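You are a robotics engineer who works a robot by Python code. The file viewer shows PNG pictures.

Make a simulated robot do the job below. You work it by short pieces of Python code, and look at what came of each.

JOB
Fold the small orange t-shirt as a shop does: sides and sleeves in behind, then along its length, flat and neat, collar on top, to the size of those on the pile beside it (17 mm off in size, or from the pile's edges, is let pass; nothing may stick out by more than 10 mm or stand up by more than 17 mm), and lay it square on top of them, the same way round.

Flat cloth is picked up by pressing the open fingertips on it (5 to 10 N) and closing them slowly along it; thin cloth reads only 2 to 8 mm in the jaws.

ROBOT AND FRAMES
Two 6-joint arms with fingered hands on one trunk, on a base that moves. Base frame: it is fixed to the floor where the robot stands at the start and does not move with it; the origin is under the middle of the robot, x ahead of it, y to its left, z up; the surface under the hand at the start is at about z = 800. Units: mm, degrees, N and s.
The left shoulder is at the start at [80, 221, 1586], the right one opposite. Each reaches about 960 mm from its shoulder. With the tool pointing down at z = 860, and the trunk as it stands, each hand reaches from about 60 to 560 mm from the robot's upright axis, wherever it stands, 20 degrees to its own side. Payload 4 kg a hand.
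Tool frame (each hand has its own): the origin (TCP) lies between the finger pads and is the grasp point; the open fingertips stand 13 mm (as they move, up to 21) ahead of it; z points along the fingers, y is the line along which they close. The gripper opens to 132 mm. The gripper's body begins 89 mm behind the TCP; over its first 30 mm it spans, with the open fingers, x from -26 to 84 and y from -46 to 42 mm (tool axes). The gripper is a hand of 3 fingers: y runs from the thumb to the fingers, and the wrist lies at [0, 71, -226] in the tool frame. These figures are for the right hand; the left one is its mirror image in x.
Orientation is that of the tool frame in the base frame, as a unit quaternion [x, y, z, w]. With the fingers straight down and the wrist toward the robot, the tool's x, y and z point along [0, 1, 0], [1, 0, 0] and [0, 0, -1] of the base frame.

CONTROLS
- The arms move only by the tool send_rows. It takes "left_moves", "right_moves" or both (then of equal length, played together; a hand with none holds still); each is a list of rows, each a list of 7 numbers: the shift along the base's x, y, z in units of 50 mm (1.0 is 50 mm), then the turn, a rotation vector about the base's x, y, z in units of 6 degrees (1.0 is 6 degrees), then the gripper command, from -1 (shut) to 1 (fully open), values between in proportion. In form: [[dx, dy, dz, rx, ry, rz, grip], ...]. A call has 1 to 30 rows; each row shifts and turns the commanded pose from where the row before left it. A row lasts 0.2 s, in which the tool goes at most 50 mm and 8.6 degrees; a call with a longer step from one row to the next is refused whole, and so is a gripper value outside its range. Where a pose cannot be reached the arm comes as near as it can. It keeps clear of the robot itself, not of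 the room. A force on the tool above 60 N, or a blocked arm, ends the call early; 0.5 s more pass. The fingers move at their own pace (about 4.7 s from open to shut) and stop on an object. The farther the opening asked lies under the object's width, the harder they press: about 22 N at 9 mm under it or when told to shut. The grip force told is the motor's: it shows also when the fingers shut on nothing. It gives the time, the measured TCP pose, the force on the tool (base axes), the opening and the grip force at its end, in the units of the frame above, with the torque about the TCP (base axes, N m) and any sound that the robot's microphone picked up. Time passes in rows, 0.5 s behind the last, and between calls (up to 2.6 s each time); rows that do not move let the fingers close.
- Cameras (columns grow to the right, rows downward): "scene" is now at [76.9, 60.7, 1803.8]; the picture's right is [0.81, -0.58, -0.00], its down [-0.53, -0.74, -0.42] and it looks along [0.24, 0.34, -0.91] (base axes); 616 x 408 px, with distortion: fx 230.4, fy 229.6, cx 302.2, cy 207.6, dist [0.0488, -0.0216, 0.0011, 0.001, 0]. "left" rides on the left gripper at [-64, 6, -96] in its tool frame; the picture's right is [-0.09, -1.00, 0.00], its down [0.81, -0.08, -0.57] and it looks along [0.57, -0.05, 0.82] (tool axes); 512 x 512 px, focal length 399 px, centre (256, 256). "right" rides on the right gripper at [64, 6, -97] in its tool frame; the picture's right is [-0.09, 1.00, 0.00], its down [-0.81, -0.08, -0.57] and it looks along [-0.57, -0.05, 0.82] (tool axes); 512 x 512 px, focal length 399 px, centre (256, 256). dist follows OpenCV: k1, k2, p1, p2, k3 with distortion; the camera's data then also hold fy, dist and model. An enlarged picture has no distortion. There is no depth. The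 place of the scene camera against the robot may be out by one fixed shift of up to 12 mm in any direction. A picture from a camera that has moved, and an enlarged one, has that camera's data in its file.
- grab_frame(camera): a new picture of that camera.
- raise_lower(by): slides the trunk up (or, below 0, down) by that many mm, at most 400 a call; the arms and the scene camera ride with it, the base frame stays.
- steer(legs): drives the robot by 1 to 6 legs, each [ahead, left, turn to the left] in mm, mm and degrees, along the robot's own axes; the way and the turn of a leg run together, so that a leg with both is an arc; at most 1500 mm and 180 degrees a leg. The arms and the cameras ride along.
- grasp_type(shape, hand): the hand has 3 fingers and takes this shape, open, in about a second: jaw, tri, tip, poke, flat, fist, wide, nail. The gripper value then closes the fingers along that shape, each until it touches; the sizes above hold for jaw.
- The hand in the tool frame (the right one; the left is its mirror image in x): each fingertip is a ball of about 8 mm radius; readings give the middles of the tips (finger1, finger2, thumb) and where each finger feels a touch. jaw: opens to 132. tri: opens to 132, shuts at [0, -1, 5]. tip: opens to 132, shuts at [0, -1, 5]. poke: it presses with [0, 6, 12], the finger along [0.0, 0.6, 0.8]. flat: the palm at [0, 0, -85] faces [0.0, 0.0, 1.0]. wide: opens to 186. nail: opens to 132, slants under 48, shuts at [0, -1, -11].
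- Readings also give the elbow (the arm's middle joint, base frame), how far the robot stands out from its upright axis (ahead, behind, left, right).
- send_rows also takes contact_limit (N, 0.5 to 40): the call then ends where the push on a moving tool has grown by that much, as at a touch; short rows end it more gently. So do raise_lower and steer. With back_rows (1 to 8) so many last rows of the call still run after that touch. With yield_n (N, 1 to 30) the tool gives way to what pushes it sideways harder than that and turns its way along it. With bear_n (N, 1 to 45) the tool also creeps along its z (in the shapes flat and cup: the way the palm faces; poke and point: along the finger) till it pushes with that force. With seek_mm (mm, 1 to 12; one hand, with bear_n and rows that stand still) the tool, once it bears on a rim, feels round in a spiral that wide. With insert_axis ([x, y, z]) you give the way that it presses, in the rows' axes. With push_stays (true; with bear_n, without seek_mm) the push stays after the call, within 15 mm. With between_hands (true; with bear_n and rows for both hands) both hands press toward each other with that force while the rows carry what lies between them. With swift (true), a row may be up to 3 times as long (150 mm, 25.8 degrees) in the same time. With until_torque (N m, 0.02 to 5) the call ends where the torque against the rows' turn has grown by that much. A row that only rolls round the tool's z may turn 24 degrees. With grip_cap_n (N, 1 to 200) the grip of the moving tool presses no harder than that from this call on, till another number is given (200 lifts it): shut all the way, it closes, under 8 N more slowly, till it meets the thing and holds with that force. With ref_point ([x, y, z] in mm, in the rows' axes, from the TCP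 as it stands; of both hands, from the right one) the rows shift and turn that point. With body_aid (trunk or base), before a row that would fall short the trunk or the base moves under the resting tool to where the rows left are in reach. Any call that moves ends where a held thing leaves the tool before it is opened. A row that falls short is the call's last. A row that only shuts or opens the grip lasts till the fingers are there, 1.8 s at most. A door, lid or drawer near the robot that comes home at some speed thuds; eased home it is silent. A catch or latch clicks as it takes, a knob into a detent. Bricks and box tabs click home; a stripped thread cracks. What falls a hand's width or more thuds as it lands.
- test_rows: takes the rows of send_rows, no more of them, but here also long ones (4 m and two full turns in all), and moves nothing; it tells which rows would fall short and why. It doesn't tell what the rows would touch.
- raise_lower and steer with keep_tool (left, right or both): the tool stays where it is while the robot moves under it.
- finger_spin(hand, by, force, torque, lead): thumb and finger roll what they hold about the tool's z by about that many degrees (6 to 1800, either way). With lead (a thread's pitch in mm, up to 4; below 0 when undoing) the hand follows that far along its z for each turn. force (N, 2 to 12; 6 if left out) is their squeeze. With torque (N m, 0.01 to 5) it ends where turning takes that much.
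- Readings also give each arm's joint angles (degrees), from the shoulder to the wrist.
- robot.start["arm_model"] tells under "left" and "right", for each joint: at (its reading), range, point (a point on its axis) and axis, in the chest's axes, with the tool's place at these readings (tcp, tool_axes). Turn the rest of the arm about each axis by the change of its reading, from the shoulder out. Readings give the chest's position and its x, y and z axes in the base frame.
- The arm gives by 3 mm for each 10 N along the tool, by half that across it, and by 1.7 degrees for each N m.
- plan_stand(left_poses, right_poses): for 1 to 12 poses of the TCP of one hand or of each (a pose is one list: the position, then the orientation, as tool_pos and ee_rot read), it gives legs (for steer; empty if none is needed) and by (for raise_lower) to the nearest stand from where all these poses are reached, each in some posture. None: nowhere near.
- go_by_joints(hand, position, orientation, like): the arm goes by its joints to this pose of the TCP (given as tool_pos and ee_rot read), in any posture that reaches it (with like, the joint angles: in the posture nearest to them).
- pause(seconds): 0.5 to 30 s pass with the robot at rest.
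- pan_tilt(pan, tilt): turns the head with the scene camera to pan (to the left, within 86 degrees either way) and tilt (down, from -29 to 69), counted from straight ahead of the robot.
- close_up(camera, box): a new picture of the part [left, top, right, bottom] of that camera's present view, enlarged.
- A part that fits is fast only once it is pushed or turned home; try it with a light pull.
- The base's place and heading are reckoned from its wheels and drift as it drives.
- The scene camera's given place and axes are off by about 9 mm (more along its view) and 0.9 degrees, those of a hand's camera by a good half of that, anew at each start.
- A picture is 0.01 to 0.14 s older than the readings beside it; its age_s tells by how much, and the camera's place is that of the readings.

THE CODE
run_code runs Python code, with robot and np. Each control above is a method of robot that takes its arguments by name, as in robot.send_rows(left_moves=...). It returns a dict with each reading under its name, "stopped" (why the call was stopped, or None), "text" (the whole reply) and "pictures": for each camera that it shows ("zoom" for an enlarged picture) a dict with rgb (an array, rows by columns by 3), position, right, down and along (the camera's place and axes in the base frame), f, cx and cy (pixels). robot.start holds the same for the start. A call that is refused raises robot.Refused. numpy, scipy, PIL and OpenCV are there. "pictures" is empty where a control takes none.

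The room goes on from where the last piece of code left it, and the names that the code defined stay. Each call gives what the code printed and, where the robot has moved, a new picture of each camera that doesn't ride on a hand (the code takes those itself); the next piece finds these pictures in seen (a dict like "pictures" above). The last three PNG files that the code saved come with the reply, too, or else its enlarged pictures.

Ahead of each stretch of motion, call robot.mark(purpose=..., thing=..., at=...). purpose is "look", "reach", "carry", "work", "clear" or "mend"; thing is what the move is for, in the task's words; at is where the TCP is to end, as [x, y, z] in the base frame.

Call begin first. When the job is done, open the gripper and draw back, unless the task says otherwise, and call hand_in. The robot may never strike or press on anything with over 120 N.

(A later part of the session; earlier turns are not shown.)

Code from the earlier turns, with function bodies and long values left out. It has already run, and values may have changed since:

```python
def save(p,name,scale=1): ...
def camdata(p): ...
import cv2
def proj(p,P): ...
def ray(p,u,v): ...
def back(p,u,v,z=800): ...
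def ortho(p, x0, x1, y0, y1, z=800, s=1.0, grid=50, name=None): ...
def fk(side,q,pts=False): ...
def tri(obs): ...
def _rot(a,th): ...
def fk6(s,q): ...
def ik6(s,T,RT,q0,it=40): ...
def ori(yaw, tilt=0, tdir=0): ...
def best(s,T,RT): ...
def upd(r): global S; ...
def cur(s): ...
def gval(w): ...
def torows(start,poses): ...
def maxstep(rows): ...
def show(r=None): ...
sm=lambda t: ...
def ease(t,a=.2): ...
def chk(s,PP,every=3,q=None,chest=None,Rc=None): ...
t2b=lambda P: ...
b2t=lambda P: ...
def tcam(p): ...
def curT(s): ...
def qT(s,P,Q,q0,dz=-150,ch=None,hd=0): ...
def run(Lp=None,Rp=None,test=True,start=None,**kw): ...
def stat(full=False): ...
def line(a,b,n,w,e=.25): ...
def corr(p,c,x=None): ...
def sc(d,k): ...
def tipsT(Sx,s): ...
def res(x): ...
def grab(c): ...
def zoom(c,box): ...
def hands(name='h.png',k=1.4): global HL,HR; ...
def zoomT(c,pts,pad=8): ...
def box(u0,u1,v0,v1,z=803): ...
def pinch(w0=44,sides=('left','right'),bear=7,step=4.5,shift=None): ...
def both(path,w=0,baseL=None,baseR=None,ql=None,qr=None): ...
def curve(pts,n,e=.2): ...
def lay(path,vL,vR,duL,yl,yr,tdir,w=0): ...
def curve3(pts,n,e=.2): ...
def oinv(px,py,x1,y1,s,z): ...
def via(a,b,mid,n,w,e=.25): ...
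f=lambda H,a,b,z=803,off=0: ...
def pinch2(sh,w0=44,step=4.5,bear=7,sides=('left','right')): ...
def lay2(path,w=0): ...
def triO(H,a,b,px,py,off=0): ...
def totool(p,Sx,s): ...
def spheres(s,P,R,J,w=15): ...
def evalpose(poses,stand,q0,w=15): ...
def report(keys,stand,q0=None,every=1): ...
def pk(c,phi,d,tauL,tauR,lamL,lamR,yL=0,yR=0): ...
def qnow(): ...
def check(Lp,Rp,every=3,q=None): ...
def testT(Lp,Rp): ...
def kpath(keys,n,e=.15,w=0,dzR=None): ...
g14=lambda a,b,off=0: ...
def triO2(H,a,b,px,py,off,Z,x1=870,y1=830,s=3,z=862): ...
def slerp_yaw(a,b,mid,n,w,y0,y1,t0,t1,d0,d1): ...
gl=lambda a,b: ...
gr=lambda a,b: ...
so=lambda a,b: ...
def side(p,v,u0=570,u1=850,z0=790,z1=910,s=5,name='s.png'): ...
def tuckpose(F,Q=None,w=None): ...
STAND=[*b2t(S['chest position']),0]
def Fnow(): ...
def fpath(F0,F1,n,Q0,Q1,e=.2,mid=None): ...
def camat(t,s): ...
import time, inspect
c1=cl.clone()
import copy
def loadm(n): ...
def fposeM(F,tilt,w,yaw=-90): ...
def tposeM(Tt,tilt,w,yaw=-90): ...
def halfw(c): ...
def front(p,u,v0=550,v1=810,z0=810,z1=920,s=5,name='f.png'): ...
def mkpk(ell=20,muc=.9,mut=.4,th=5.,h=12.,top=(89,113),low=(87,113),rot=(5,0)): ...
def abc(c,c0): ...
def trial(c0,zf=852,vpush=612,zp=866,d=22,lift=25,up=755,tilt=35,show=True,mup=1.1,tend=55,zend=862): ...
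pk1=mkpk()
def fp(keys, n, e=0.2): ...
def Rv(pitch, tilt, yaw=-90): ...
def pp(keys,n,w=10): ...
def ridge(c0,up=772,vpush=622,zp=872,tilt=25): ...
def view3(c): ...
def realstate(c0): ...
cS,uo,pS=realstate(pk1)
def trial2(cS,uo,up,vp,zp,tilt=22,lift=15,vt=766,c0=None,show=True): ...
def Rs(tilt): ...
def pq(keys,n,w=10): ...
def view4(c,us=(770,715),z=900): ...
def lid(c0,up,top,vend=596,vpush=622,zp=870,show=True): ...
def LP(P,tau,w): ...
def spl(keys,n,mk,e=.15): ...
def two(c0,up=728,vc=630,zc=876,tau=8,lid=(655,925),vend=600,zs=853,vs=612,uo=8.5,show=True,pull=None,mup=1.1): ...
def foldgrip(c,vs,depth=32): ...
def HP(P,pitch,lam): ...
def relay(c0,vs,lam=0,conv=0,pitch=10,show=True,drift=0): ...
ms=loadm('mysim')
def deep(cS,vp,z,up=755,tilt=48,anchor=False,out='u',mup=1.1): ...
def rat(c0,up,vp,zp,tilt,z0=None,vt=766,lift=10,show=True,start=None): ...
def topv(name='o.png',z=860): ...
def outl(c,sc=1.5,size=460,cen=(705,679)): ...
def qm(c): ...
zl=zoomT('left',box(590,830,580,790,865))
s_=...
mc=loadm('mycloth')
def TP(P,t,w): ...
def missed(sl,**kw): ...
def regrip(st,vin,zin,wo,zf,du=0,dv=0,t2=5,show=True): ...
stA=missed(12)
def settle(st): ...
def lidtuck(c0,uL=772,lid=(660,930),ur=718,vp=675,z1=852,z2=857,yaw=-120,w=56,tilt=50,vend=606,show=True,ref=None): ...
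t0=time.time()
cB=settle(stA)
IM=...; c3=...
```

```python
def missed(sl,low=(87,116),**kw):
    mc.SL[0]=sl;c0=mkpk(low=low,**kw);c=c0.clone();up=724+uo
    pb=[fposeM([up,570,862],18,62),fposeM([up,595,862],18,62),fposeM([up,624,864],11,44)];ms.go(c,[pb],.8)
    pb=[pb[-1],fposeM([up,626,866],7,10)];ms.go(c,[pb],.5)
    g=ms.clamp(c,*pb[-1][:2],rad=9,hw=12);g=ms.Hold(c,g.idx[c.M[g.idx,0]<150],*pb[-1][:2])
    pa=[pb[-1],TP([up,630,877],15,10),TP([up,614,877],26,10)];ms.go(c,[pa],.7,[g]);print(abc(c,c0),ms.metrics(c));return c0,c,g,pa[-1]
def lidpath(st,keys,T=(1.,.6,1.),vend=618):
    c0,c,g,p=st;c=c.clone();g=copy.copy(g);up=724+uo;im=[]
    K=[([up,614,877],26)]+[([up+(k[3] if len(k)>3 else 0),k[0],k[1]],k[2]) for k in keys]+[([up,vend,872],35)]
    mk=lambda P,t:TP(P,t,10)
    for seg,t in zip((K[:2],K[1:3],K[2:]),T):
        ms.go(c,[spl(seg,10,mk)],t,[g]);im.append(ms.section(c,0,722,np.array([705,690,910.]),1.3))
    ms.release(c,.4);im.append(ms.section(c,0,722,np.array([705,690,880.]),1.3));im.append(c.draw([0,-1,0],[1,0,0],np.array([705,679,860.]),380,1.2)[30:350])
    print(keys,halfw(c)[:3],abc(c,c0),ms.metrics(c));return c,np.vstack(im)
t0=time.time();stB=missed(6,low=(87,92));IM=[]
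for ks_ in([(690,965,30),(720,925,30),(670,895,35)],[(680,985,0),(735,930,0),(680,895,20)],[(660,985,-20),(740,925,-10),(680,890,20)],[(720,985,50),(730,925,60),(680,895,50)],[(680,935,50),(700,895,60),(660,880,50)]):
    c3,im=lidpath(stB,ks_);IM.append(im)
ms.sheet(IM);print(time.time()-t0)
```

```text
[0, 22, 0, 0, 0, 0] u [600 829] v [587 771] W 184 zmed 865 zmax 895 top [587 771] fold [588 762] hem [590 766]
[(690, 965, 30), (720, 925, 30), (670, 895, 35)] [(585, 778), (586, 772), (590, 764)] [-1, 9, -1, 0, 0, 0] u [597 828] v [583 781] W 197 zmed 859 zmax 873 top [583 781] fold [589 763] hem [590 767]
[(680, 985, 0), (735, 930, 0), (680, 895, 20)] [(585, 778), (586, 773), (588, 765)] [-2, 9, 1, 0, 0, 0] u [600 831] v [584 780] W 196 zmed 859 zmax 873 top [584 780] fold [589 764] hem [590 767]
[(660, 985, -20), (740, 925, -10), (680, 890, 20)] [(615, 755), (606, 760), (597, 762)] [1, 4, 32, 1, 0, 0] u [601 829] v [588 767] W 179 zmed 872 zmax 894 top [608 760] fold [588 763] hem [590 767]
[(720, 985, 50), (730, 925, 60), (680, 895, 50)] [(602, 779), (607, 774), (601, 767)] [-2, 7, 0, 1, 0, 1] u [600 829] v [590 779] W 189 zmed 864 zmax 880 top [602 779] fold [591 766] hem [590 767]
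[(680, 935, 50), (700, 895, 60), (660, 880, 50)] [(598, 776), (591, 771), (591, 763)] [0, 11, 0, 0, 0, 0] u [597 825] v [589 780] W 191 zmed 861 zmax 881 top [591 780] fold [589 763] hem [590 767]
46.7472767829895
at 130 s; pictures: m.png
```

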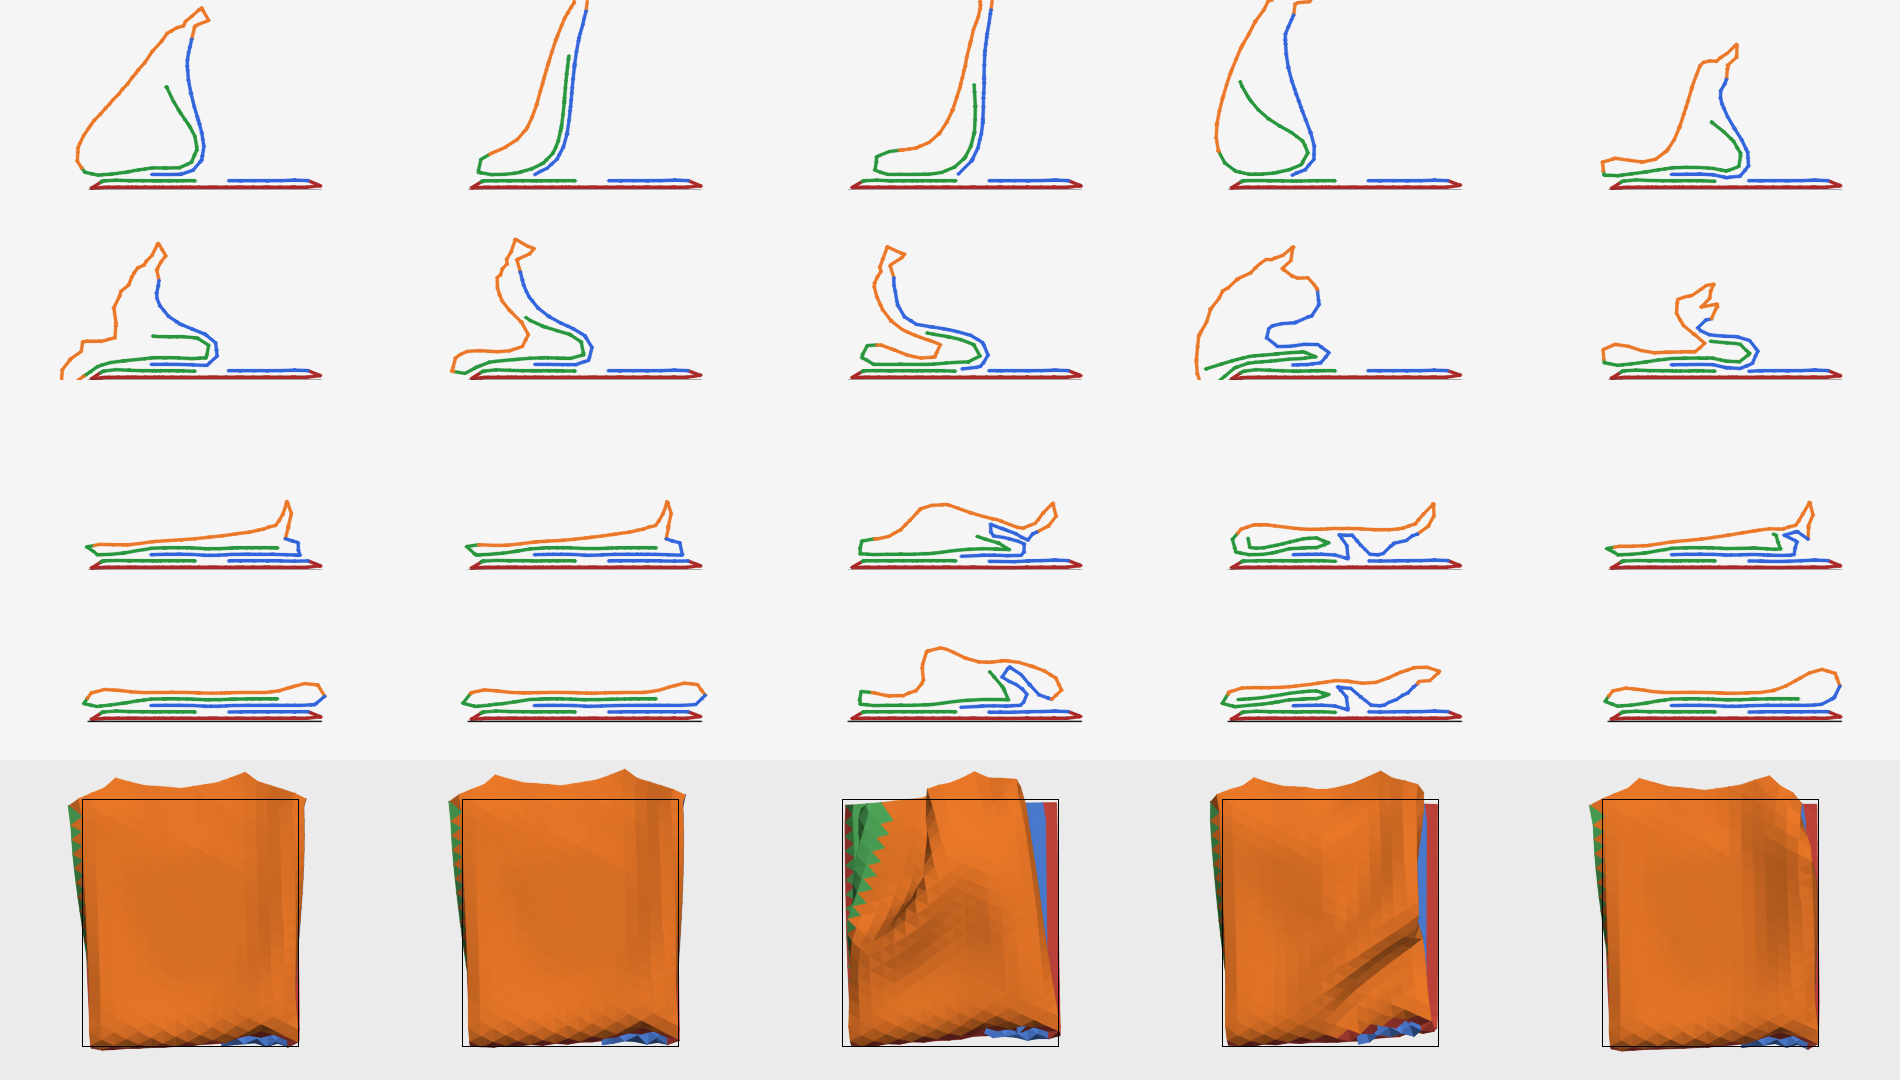

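```python
open('mysim.py','a').write('''
def pinchx(cl,poses,w0,floor,keep,thmax=85,hw=15):
    G=[Ridge(cl,P,R,w0,floor,hw) for P,R in poses];ext=np.zeros((cl.n,3))
    ki=np.concatenate([k.idx for k in keep]) if keep else np.zeros(0,int);kx=cl.x[ki].copy()
    for g in G: ext[g.idx,2]=-9810*8*cl.m[g.idx]
    cl.ext=ext;cl.run(.2,(lambda t:(ki,kx)) if keep else None,damp=25);cl.ext=None
    for g in G: g.take(cl)
    idx=np.concatenate([g.idx for g in G]+[ki])
    cl.run(.6,lambda t:(idx,np.vstack([g.world(np.radians(thmax)*t) for g in G]+[kx])),damp=12)
    for g in G: g.lock(cl)
    return G
''');ms=loadm('mysim')
def view5(c,z=930):
    cc=np.array([700,680,z*1.]);return np.vstack([c.draw([0,-1,0],[1,0,0],cc,380,1.2)[25:345],c.draw([0,1,0],[0,0,1],cc,380,1.2)[40:340],c.draw([1,0,0],[0,0,1],cc,380,1.2)[40:340]])
def vprime(st,uL=755,vL=700,ang=80,w0=66,vR=622,tR=75,tL=20):
    c0,c,g,p=st;c=c.clone();g=copy.copy(g);up=724+uo;uL+=uo;im=[]
    n=TP([up,vR,874],35,10);ms.go(c,[[p,n]],.3,[g]);GL=ms.pinchx(c,[([uL,vL,855],ori(180))],w0,837,[g])[0];im.append(view5(c));print('L holds x',np.unique(np.round(c.M[GL.idx,0]/40)*40))
    def keys(a,k):
        s,co=np.sin(np.radians(a)),np.cos(np.radians(a));rL=uL-600-w0/2*.3;rR=up-600
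        return ([600+rL*co,vL,855+rL*s],k*tL),([600+rR*co-10*s,vR,862+12*co+rR*s],a,35+k*(tR-35))
    def mv(seq,T):
        KL=[keys(*q)[0] for q in seq];KR=[keys(*q)[1] for q in seq]
        pl=[(np.array(P,float),ori(180,t,0),10) for P,t in KL];pr=[(np.array(P,float),Rv(a,t),10) for P,a,t in KR];ms.move(c,[GL,g],[pl,pr],T)
    mv([(a,min(1,a/40)) for a in np.linspace(0,ang,11)[1:]],1.5);ms.hold(c,[GL,g],.3);im.append(view5(c))
    mv([(a,1) for a in np.linspace(ang,3,11)[1:]],1.5);im.append(view5(c));ms.release(c,.5)
    im.append(np.vstack([c.draw([0,-1,0],[1,0,0],np.array([700,680,860.]),380,1.2)[15:365]]+[ms.section(c,0,u,np.array([705,680,870.]),1.5) for u in(770,715)]+[ms.section(c,1,690,np.array([705,680,870.]),1.5)]))
    print(halfw(c),abc(c,c0),ms.metrics(c));return c,im
t0=time.time();IM=[]
for kw in(dict(),dict(ang=92,vR=630)):
    c3,im=vprime(stB,**kw);IM+=im
ms.sheet([cv2.resize(i,None,fx=.62,fy=.62,interpolation=cv2.INTER_AREA) for i in IM]);print(time.time()-t0)
```

```text
L holds x [-240. -200.    0.   40.  160.  200.]
[(593, 790), (593, 777), (588, 766), (595, 769), (605, 774)] [-7, -2, 0, -6, -10, -12] u [636 854] v [586 790] W 204 zmed 860 zmax 871 top [591 790] fold [586 760] hem [601 774]
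L holds x [-240. -200.    0.   40.  160.  200.]
[(601, 788), (597, 778), (593, 770), (594, 769), (599, 769)] [-7, -1, -1, -1, -5, -5] u [638 855] v [590 788] W 198 zmed 862 zmax 877 top [598 788] fold [590 765] hem [596 770]
25.600330114364624
at 130 s; pictures: m.png
```

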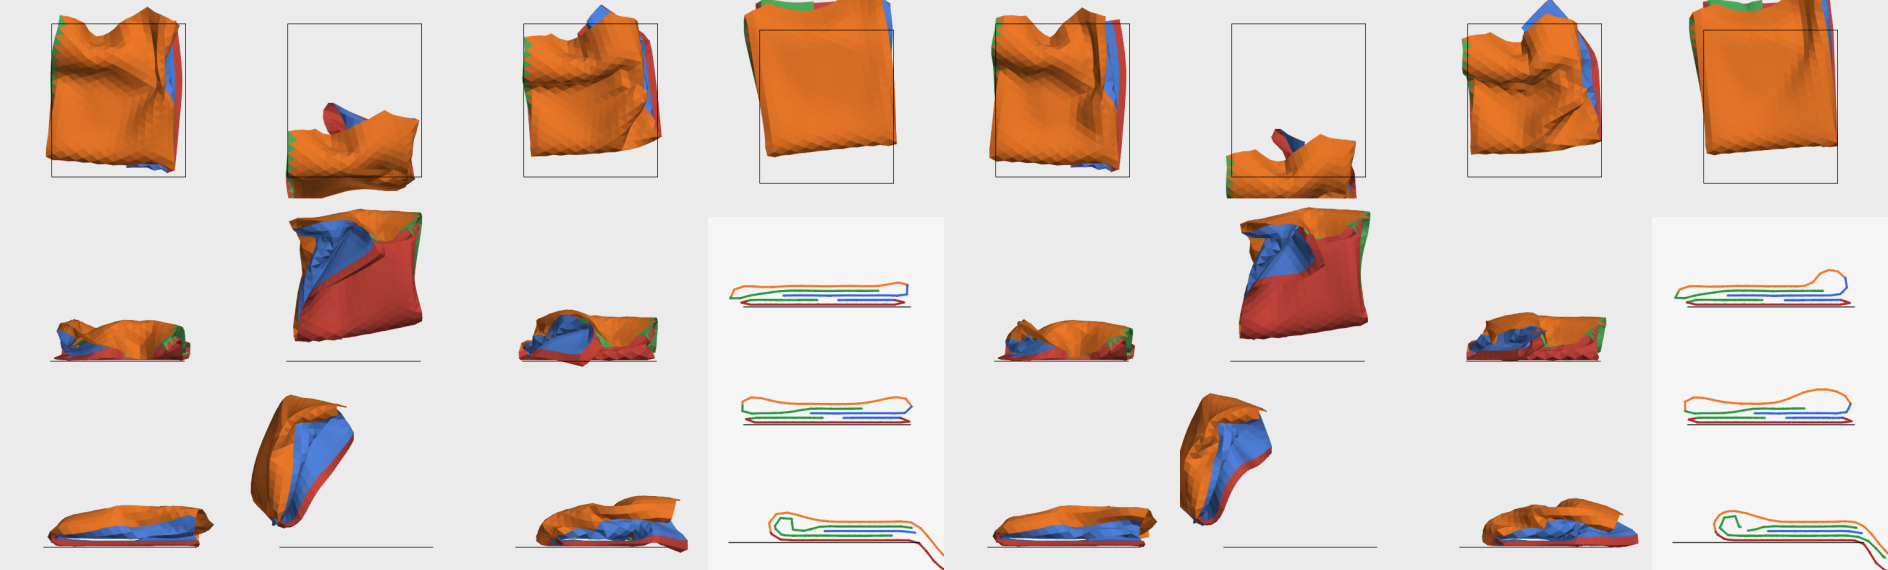

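```python
t0=time.time();IM=[]
for kw in(dict(uL=762,vL=745,w0=56,ang=85,vR=624),dict(uL=770,vL=738,w0=50,ang=70,vR=624)):
    c3,im=vprime(stB,**kw);IM+=im
ms.sheet([cv2.resize(i,None,fx=.62,fy=.62,interpolation=cv2.INTER_AREA) for i in IM]);print(time.time()-t0)
```

```text
L holds x [-240.   40.   80.  120.  160.]
[(600, 787), (620, 778), (605, 768), (632, 782), (674, 786)] [-13, 7, -15, -27, -27, -34] u [620 844] v [593 787] W 195 zmed 863 zmax 910 top [595 787] fold [593 768] hem [660 787]
L holds x [ 40.  80. 120. 160.]
[(598, 788), (621, 777), (604, 767), (617, 787), (640, 797)] [-15, 10, -14, -37, -41, -44] u [618 853] v [591 798] W 207 zmed 861 zmax 907 top [591 790] fold [591 765] hem [632 798]
24.47347331047058
at 130 s; pictures: m.png
```

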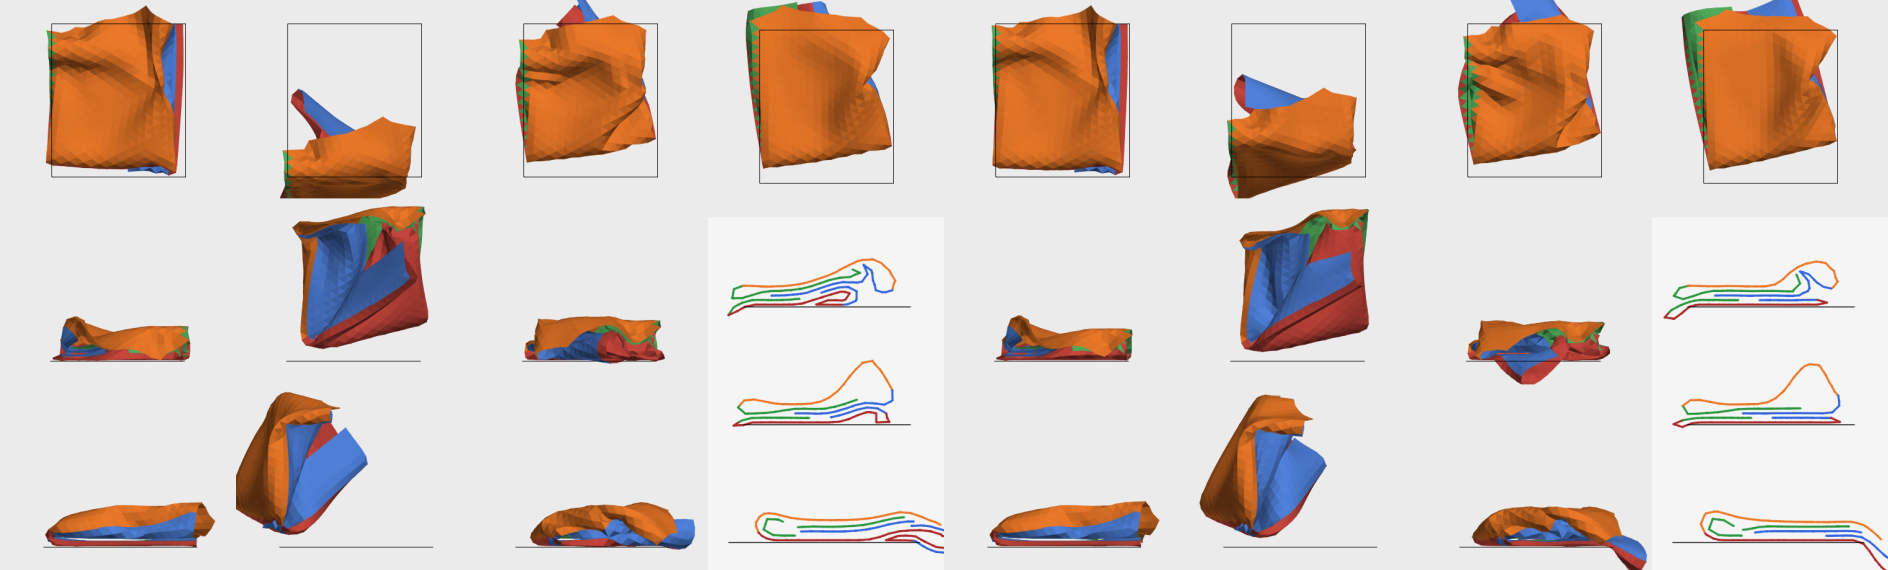

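```python
def go2(c,paths,T,G,damp=8.):
    c.caps=ms.capfn(paths);gs=[(g,pa) for g,pa in zip(G,paths) if g]
    ms.move(c,[g for g,_ in gs],[pa[1:] for _,pa in gs],T,damp);c.caps=None
def smooth(st,vout=592,vin=618,zc=866,tilt=50,zs=864,v0=648,v1=745,wL=30,uS=722,mup=1.1):
    c0,c,g,p=st;c=c.clone();c.mup=mup;g=copy.copy(g);up=724+uo;im=[];S_=lambda caps=None:im.append(ms.section(c,0,722,np.array([705,680,880.]),1.6,caps=caps))
    a=[p,TP([up,vout,876],tilt,10),TP([up,vout,zc],tilt,10)];go2(c,[a],.6,[g]);S_(ms.fingers(*a[-1]))
    a=[a[-1],TP([up,vin,zc],tilt,10)];go2(c,[a],.5,[g]);S_(ms.fingers(*a[-1]));a=[a[-1]]*2
    Lq=lambda v,z:(np.array([uS,v,z+5.]),ori(180),wL)
    b=[Lq(v0,905),Lq(v0,zs)];go2(c,[a,b],.4,[g,None]);b=[b[-1],Lq((v0+v1)/2,zs)];go2(c,[a,b],.6,[g,None]);S_(ms.fingers(*b[-1]))
    b=[b[-1],Lq(v1,zs),Lq(v1+5,905)];go2(c,[a,b],.9,[g,None])
    ms.release(c,.5);S_();im.append(c.draw([0,-1,0],[1,0,0],np.array([705,679,860.]),380,1.2)[30:350])
    print((vout,vin,zc,tilt,zs,v0),halfw(c),abc(c,c0),ms.metrics(c));return c,np.vstack(im)
t0=time.time();IM=[]
for kw in(dict(),dict(zc=862,tilt=60,v0=642),dict(vout=600,vin=628,zc=862,v0=652,zs=862),dict(vout=612,vin=620,zc=864,v0=642,zs=862)):
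    c3,im=smooth(stA,**kw);IM.append(im)
ms.sheet(IM);print(time.time()-t0)
```

```text
(592, 618, 866, 50, 864, 648) [(590, 781), (589, 773), (592, 766), (580, 766), (572, 767)] [-2, 5, -2, -1, -1, 2] u [596 828] v [569 782] W 213 zmed 859 zmax 867 top [588 782] fold [589 763] hem [569 767]
(592, 618, 862, 60, 864, 642) [(599, 787), (601, 782), (602, 773), (591, 777), (586, 778)] [-17, 1, -17, -16, -15, -19] u [596 829] v [585 791] W 205 zmed 860 zmax 873 top [599 791] fold [598 770] hem [585 779]
(600, 628, 862, 50, 862, 652) [(608, 795), (609, 790), (607, 779), (598, 783), (593, 784)] [-23, -8, -23, -25, -23, -24] u [591 828] v [592 799] W 206 zmed 859 zmax 871 top [608 799] fold [602 775] hem [592 785]
(612, 620, 864, 50, 862, 642) [(590, 783), (591, 775), (593, 768), (581, 767), (572, 768)] [-3, 2, -3, -2, -2, -1] u [595 828] v [570 784] W 214 zmed 859 zmax 867 top [590 784] fold [591 765] hem [570 768]
43.6204469203949
at 130 s; pictures: m.png
```

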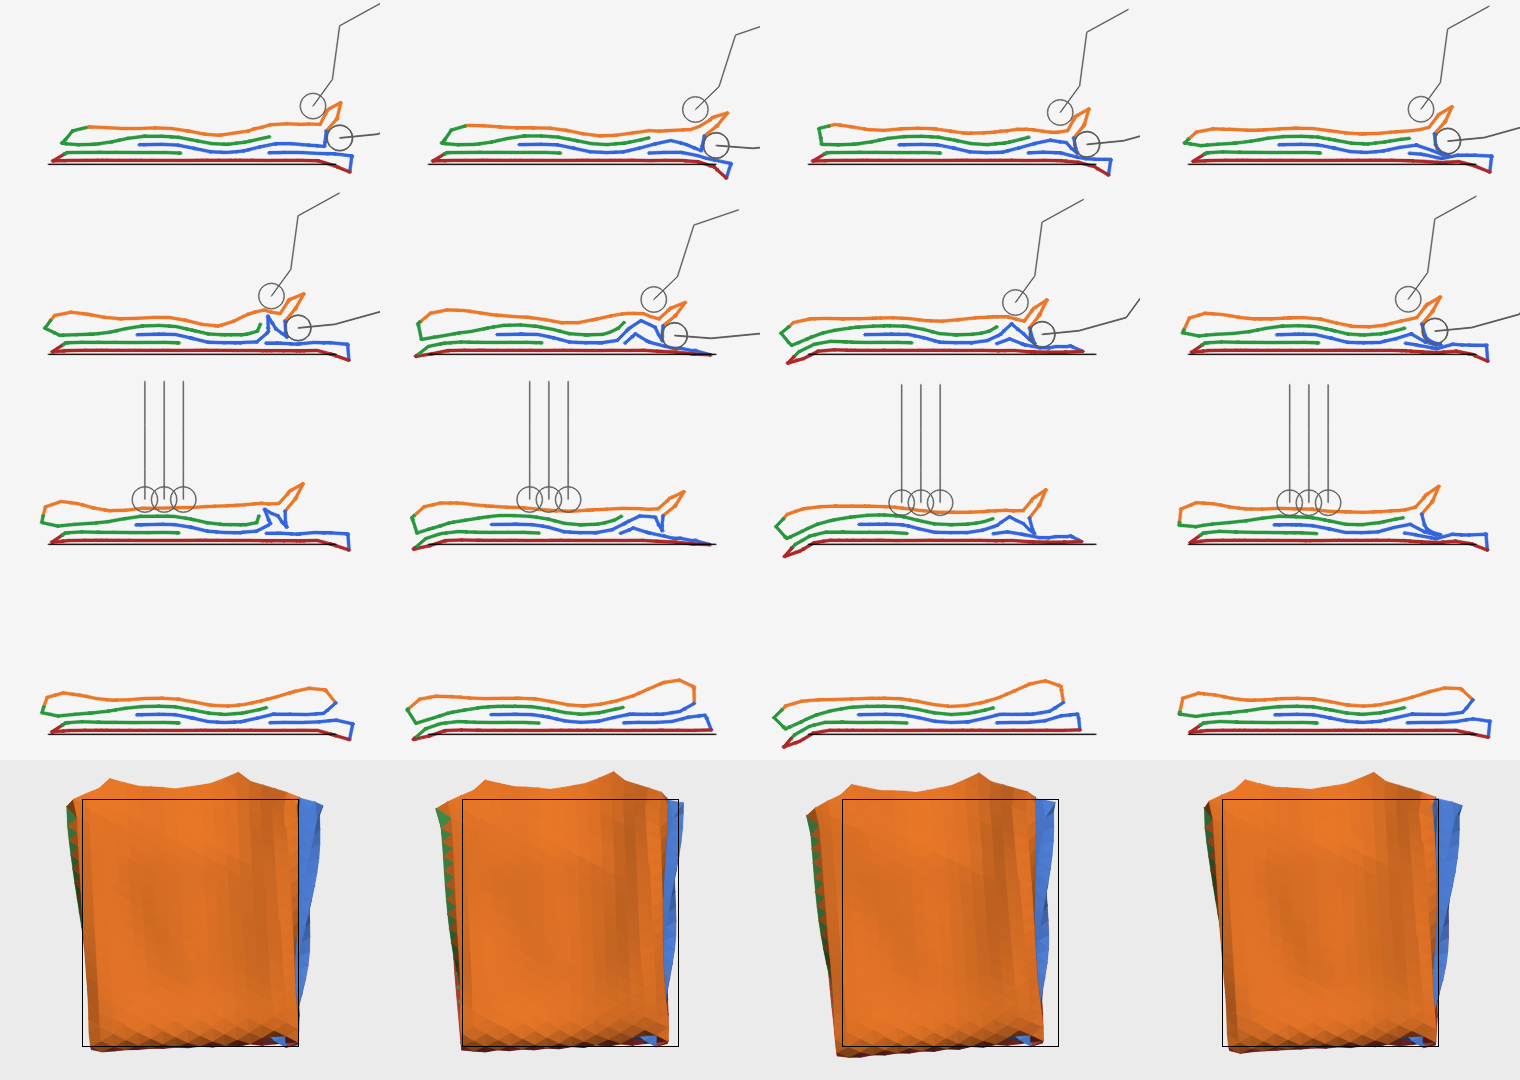

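```python
q=qnow();res_=[]
lidpts=np.array([[u,np.interp(u,[600,724,800],[590,662,640]),np.interp(u,[600,724,800],[868,935,915])-dz] for u in np.linspace(600,800,11) for dz in(0,20,40)]);lidpts=lidpts[lidpts[:,2]>860]
def tipsof(P,R,w): h=max(w,0)/2-4;return P+np.array([(12,12+h,4),(-12,12+h,4),(0,-12-h,4)])@R.T
for Rt in(0,12):
  Rp_=([724,662,932],Rs(Rt))
  for ly in(90,120,150,180,205):
    for lt in(35,45,55):
      for td in(0,20,40):
        R_=ori(ly,lt,td);tp=tipsof(np.zeros(3),R_,0);k=tp[:,2].argmin();o=[];qq=q
        for Fv in([758,570,850],[758,618,856]):
            P_=np.array(Fv)-tp[k];qs,es,dm,ij,wl,wi,tb=evalpose([(P_,R_),(np.array(Rp_[0],float),Rp_[1])],STAND,qq,10);qq=qs
            J=ik6('left',P_-np.array(STAND[:3]),R_,qs[0],5)[2]+np.array(STAND[:3]);C,rad=spheres('left',P_,R_,J,10)
            dl=(np.linalg.norm(C[3:,None]-lidpts[None],axis=2)-rad[3:,None]).min();on=(C[:,1]+rad>585)&(C[:,0]+rad>595);on[:3]=False
            o.append((max(es),dm,dl,(C[on,2]-rad[on]).min()-850 if on.any() else 50,abs(qs[0][4])))
        o=np.array(o)
        if o[:,0].max()<1: res_.append((min(o[:,1].min(),o[:,2].min()+5,o[:,3].min()+20),Rt,ly,lt,td,k,o[:,1:].min(0).round(),qs[0].round().astype(int),J[2].round()))
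res_.sort(key=lambda a:-a[0])
for r_ in res_[:16]: print(*r_)
print(q)
```

```text
9.984555898782709 0 120 55 40 0 [10. 14.  1. 37.] [-11  -7 101  -4 -37 113] [ 248.  619. 1015.]
5.256068263015571 0 90 55 20 0 [ 5. 11.  4. 48.] [ -1  -8 104  29 -52  63] [ 236.  618. 1015.]
4.54217632008374 0 90 55 40 2 [ 5.  4.  2. 59.] [ -9  -5 104   2 -60  84] [ 258.  617. 1015.]
4.056981434971817 12 120 55 40 0 [ 4. 14.  1. 37.] [-11  -7 101  -4 -37 113] [ 248.  619. 1015.]
2.7711115386637992 12 90 55 40 2 [ 3.  4.  2. 59.] [ -9  -5 104   2 -60  84] [ 258.  617. 1015.]
0.90906655943391 0 120 45 40 0 [ 1.  9.  4. 47.] [ -8  -4 103   6 -48 109] [ 267.  616. 1015.]
-0.7320224027231461 12 90 55 20 0 [-1. 11.  4. 48.] [ -1  -8 104  29 -52  63] [ 236.  618. 1015.]
-1.182254945926843 0 90 45 20 0 [-1. 10.  6. 61.] [  1  -4 105  29 -65  70] [ 265.  618. 1015.]
-3.2941965768664367 0 90 45 40 2 [-3.  5.  6. 69.] [ -5  -1 104  10 -71  83] [ 282.  615. 1016.]
-5.291851491393249 12 120 45 40 0 [-5.  9.  4. 47.] [ -8  -4 103   6 -48 109] [ 267.  616. 1015.]
-7.060234226146676 0 120 35 40 0 [-7.  4.  5. 56.] [ -4   0 103  14 -59 109] [ 292.  615. 1017.]
-9.297338190777108 12 90 45 20 0 [-9. 10.  6. 61.] [  1  -4 105  29 -65  70] [ 265.  618. 1015.]
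-12.31203326283078 12 90 45 40 2 [-12.   5.   6.  69.] [ -5  -1 104  10 -71  83] [ 282.  615. 1016.]
-14.080320041951008 0 120 35 20 0 [-14.  -0.   2.  50.] [  2  -3 104  33 -55  97] [ 271.  619. 1015.]
-15.077338109639147 12 120 35 40 0 [-15.   4.   5.  56.] [ -4   0 103  14 -59 109] [ 292.  615. 1017.]
-15.300199716629429 0 150 45 20 0 [-15.   2.  -7.  17.] [ -2 -10 103  26 -19 119] [ 222.  619. 1016.]
[array([  6.4,  12.1, 126.1,  -0.3, -93.2, 160.3]), array([-30.5,  26. ,  67.2,  61.4, -64.1, 106.4])]
at 130 s; pictures: none, as the robot has not moved
```

```python
res_=[];t0=time.time()
for Rt in(-8,):
  Rp_=([724,660,922],Rs(Rt))
  for ly in(110,130,150,170):
    for lt in(50,58,66):
      for td in(40,55,70,85):
        R_=ori(ly,lt,td);tp=tipsof(np.zeros(3),R_,0);k=tp[:,2].argmin();o=[];qq=[np.array([-11,-7,101,-4,-37,113.]),q[1]]
        for Fv in([758,570,850],[758,618,856]):
            P_=np.array(Fv)-tp[k];qs,es,dm,ij,wl,wi,tb=evalpose([(P_,R_),(np.array(Rp_[0],float),Rp_[1])],STAND,qq,10);qq=qs
            J=ik6('left',P_-np.array(STAND[:3]),R_,qs[0],5)[2]+np.array(STAND[:3]);C,rad=spheres('left',P_,R_,J,10)
            dl=(np.linalg.norm(C[3:,None]-lidpts[None],axis=2)-rad[3:,None]).min();on=(C[:,1]+rad>585)&(C[:,0]+rad>595);on[:3]=False
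            o.append((max(es),dm,dl,(C[on,2]-rad[on]).min()-850 if on.any() else 50,abs(qs[0][4]),tb))
        o=np.array(o)
        if o[:,0].max()<1: res_.append((round(min(o[:,1].min(),o[:,2].min()+5,o[:,3].min()+25)),Rt,ly,lt,td,k,o[:,1:].min(0).round(),tuple(map(int,ij)),qs[0].round().astype(int),J[2].round(),J[4].round()))
res_.sort(key=lambda a:-a[0])
for r_ in res_[:16]: print(*r_)
print(qs[1],time.time()-t0)
```

```text
28 -8 150 66 85 0 [28. 28.  4. 67. 46.] (4, 0) [-23  15  71 -54 -67 165] [ 378.  564. 1040.] [689. 429. 984.]
26 -8 130 66 70 0 [26. 26.  2. 58. 43.] (6, 3) [-23   7  83 -44 -58 145] [ 331.  585. 1024.] [647. 453. 988.]
24 -8 150 58 85 0 [24. 23.  7. 66. 51.] (6, 3) [-21  14  78 -45 -66 161] [ 371.  572. 1037.] [ 691.  448. 1009.]
23 -8 130 66 55 0 [23. 23.  6. 40. 50.] (4, 0) [-21  -2  91 -45 -40 148] [ 277.  609. 1016.] [597. 488. 975.]
22 -8 110 66 55 0 [22. 26. -1. 51. 39.] (6, 3) [-20   0  92 -30 -51 121] [ 290.  605. 1017.] [612. 487. 991.]
22 -8 130 66 85 2 [22. 29. -2. 74. 34.] (4, 0) [-23  14  76 -41 -74 142] [ 371.  569. 1037.] [ 686.  436. 1000.]
22 -8 150 58 70 0 [22. 23.  7. 53. 51.] (4, 0) [-21   5  87 -49 -53 166] [ 320.  592. 1022.] [639. 467. 997.]
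21 -8 110 66 85 2 [23. 26. -4. 84. 28.] (6, 3) [-21  17  74 -31 -84 123] [ 390.  565. 1045.] [ 709.  441. 1015.]
19 -8 110 66 70 2 [19. 25. -3. 69. 32.] (6, 3) [-22   7  86 -33 -69 122] [ 328.  588. 1023.] [ 647.  461. 1004.]
19 -8 130 58 70 0 [19. 22.  4. 60. 48.] (6, 3) [-20   7  88 -33 -60 140] [ 330.  590. 1024.] [ 654.  472. 1013.]
17 -8 130 58 55 0 [17. 19.  8. 44. 52.] (6, 3) [-18  -1  95 -31 -44 139] [ 280.  609. 1016.] [ 608.  504. 1001.]
17 -8 130 58 85 2 [17. 25.  1. 75. 41.] (6, 3) [-20  13  82 -32 -75 139] [ 365.  577. 1034.] [ 688.  458. 1025.]
17 -8 150 50 70 0 [17. 18.  9. 55. 53.] (6, 3) [-18   5  91 -38 -55 160] [ 320.  595. 1021.] [ 647.  487. 1021.]
16 -8 110 66 40 0 [16. 21.  1. 33. 50.] (6, 1) [-15  -8  98 -16 -33 110] [ 241.  621. 1015.] [572. 534. 979.]
16 -8 150 50 85 0 [16. 18.  9. 67. 53.] (6, 3) [-18  13  83 -36 -67 158] [ 367.  580. 1034.] [ 693.  471. 1032.]
15 -8 110 58 55 0 [15. 22.  2. 56. 45.] (6, 3) [-17   1  95 -19 -56 115] [ 295.  605. 1017.] [ 624.  504. 1017.]
[-43.36671368  48.13113938  45.59861829  23.90905708 -72.23094
 130.39301214] 0.6682956218719482
at 130 s; pictures: none, as the robot has not moved
```

```python
P_,Q_=curT('right')
Rp=spl([(P_,26),([732,621,875],28)],5,lambda P,t:(P,Rs(t),0))[1:]
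robot.mark(purpose='mend',thing='small orange t-shirt',at=list(map(float,t2b(Rp[-1][0]))))
run(None,Rp);stat();hands();topv()
zs=zoomT('scene',box(590,830,560,790,860));save(zs,'b.png',1.8)
```

```text
t 131.6 stopped None
left [ 715.7  703.2 1045.2] yaw 171.6 z [ 0.09  0.23 -0.97] F [-0.3 -0.6  0.2] w 131.6 gf 0.1 q [  6.  12. 126.  -0. -93. 160.]
   tips [[645.2, 726.7, 1039.6], [641.8, 703.7, 1033.8], [791.1, 693.1, 1044.8]] {}
right [732.1 621.  875.4] yaw -90.0 z [-0.    0.47 -0.88] F [ 0.9 -1.3 -0.3] w 11.2 gf 22.1 q [-30.  28.  63.  65. -63. 103.]
   tips [[744.0, 615.5, 868.5], [720.2, 614.3, 868.5], [732.3, 628.7, 877.9]] {}
at 132 s; pictures: scene, h.png, o.png, b.png
```

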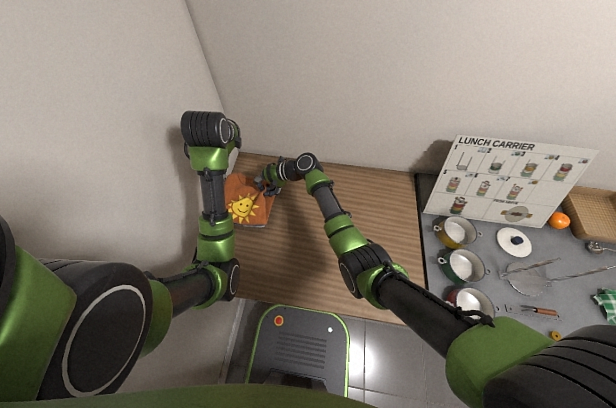

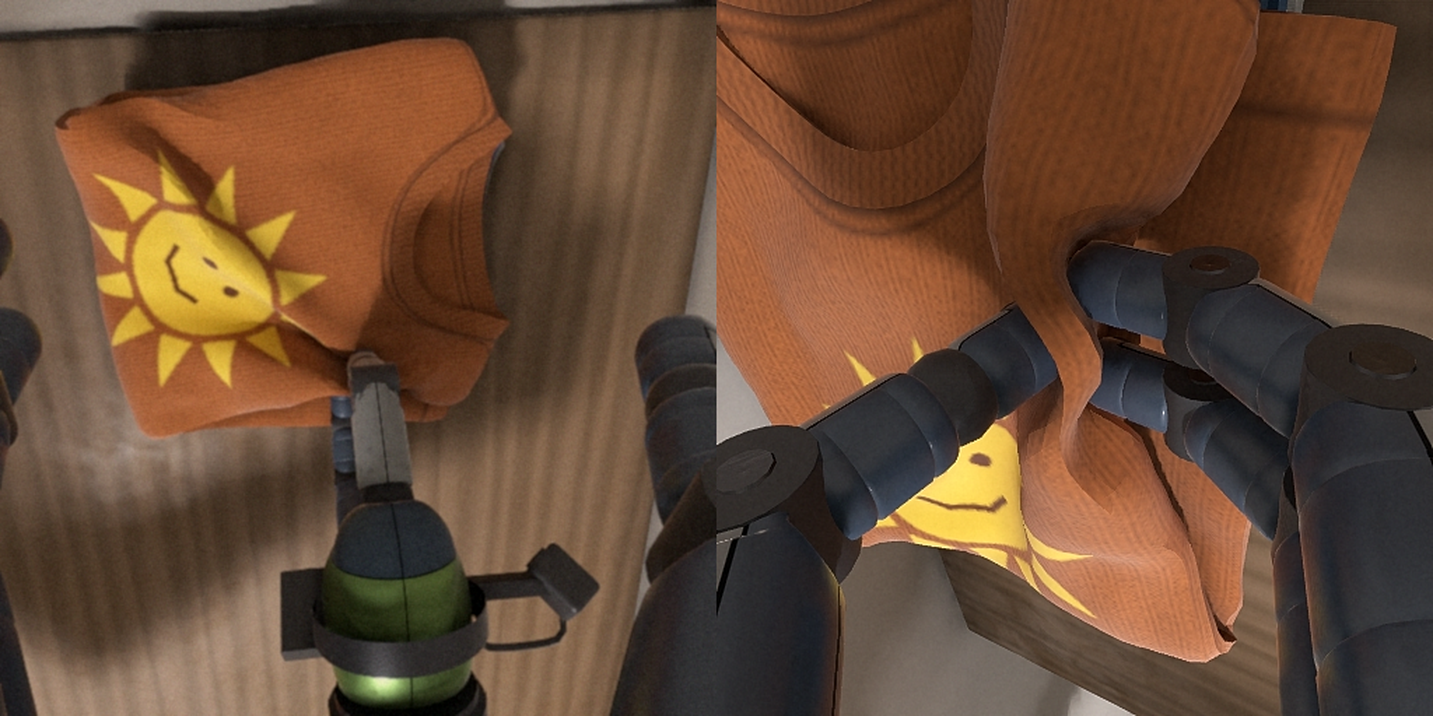

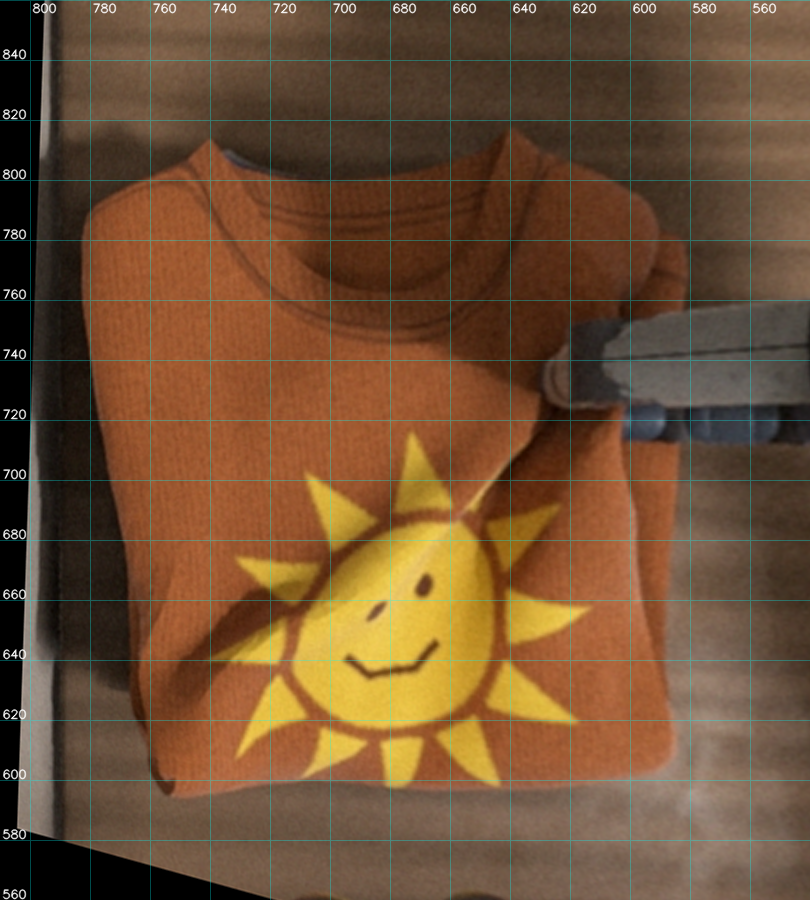

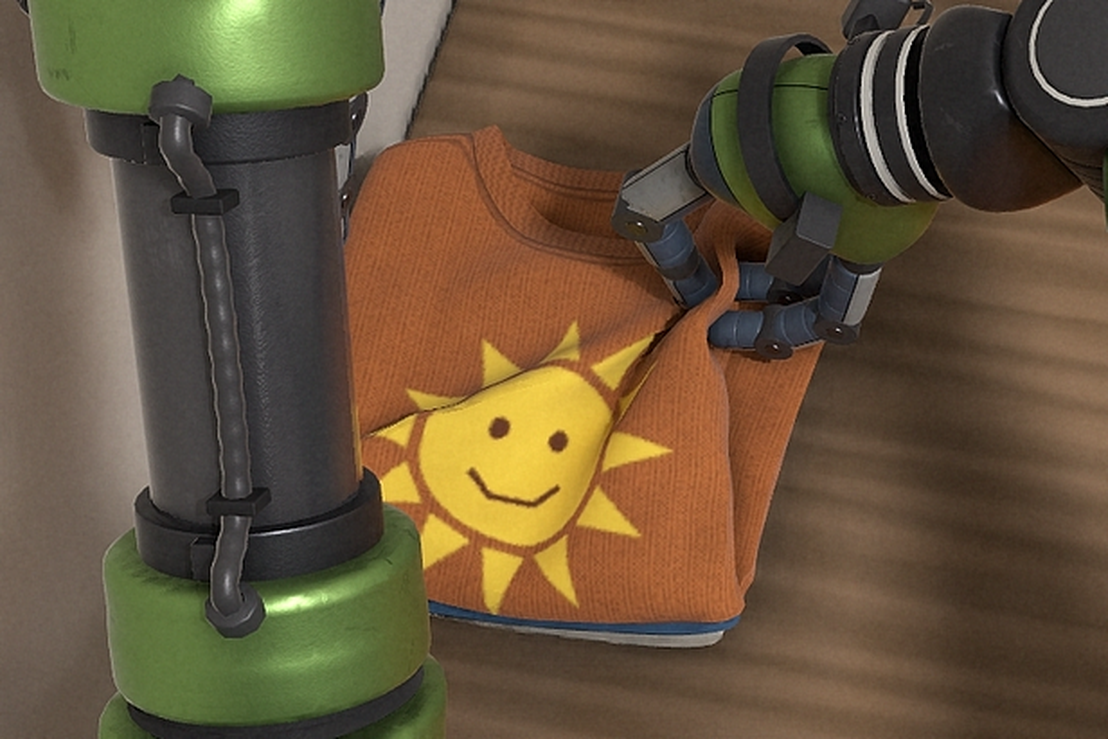

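```python
F0=Fnow();print(F0)
Rp=[fposeM([732,v,z],t,w) for v,z,t,w in((613,869,28,16),(610,870,28,21.5),(606,871,28,27),(601,872,29,32.5),(595,873,30,38))]
Rp+=fp([([732,595,873],30,38,-90),([738,565,872],38,58,-96),([748,540,862],48,76,-102)],8,e=.15)
check([(*curT('left'),132)]*len(Rp),Rp,0)
robot.mark(purpose='mend',thing='small orange t-shirt',at=list(map(float,t2b(Rp[-1][0]))))
run(None,Rp);stat();hands();topv()
zs=zoomT('scene',box(590,830,560,790,860));save(zs,'b.png',1.8)
```

```text
[732.08469743 614.87850975 868.47563956]
min gap, wall, table, max dq [74. 36. 33.  5.]
t 134.9 stopped None
left [ 715.7  702.8 1045.3] yaw 171.6 z [ 0.09  0.23 -0.97] F [-0.2 -0.5  0.4] w 131.6 gf 0.0 q [  6.  12. 126.  -0. -93. 160.]
   tips [[645.1, 726.3, 1039.7], [641.7, 703.3, 1033.9], [791.0, 692.7, 1044.9]] {}
right [753.  565.9 899. ] yaw -101.9 z [ 0.15  0.73 -0.67] F [ 0.5  0.1 -0.2] w 76.0 gf 0.0 q [-22.  17.  72.  88. -57.  90.]
   tips [[758.8, 537.2, 862.2], [736.2, 542.3, 861.5], [760.0, 600.0, 931.4]] {}
at 135 s; pictures: scene, h.png, o.png, b.png
```

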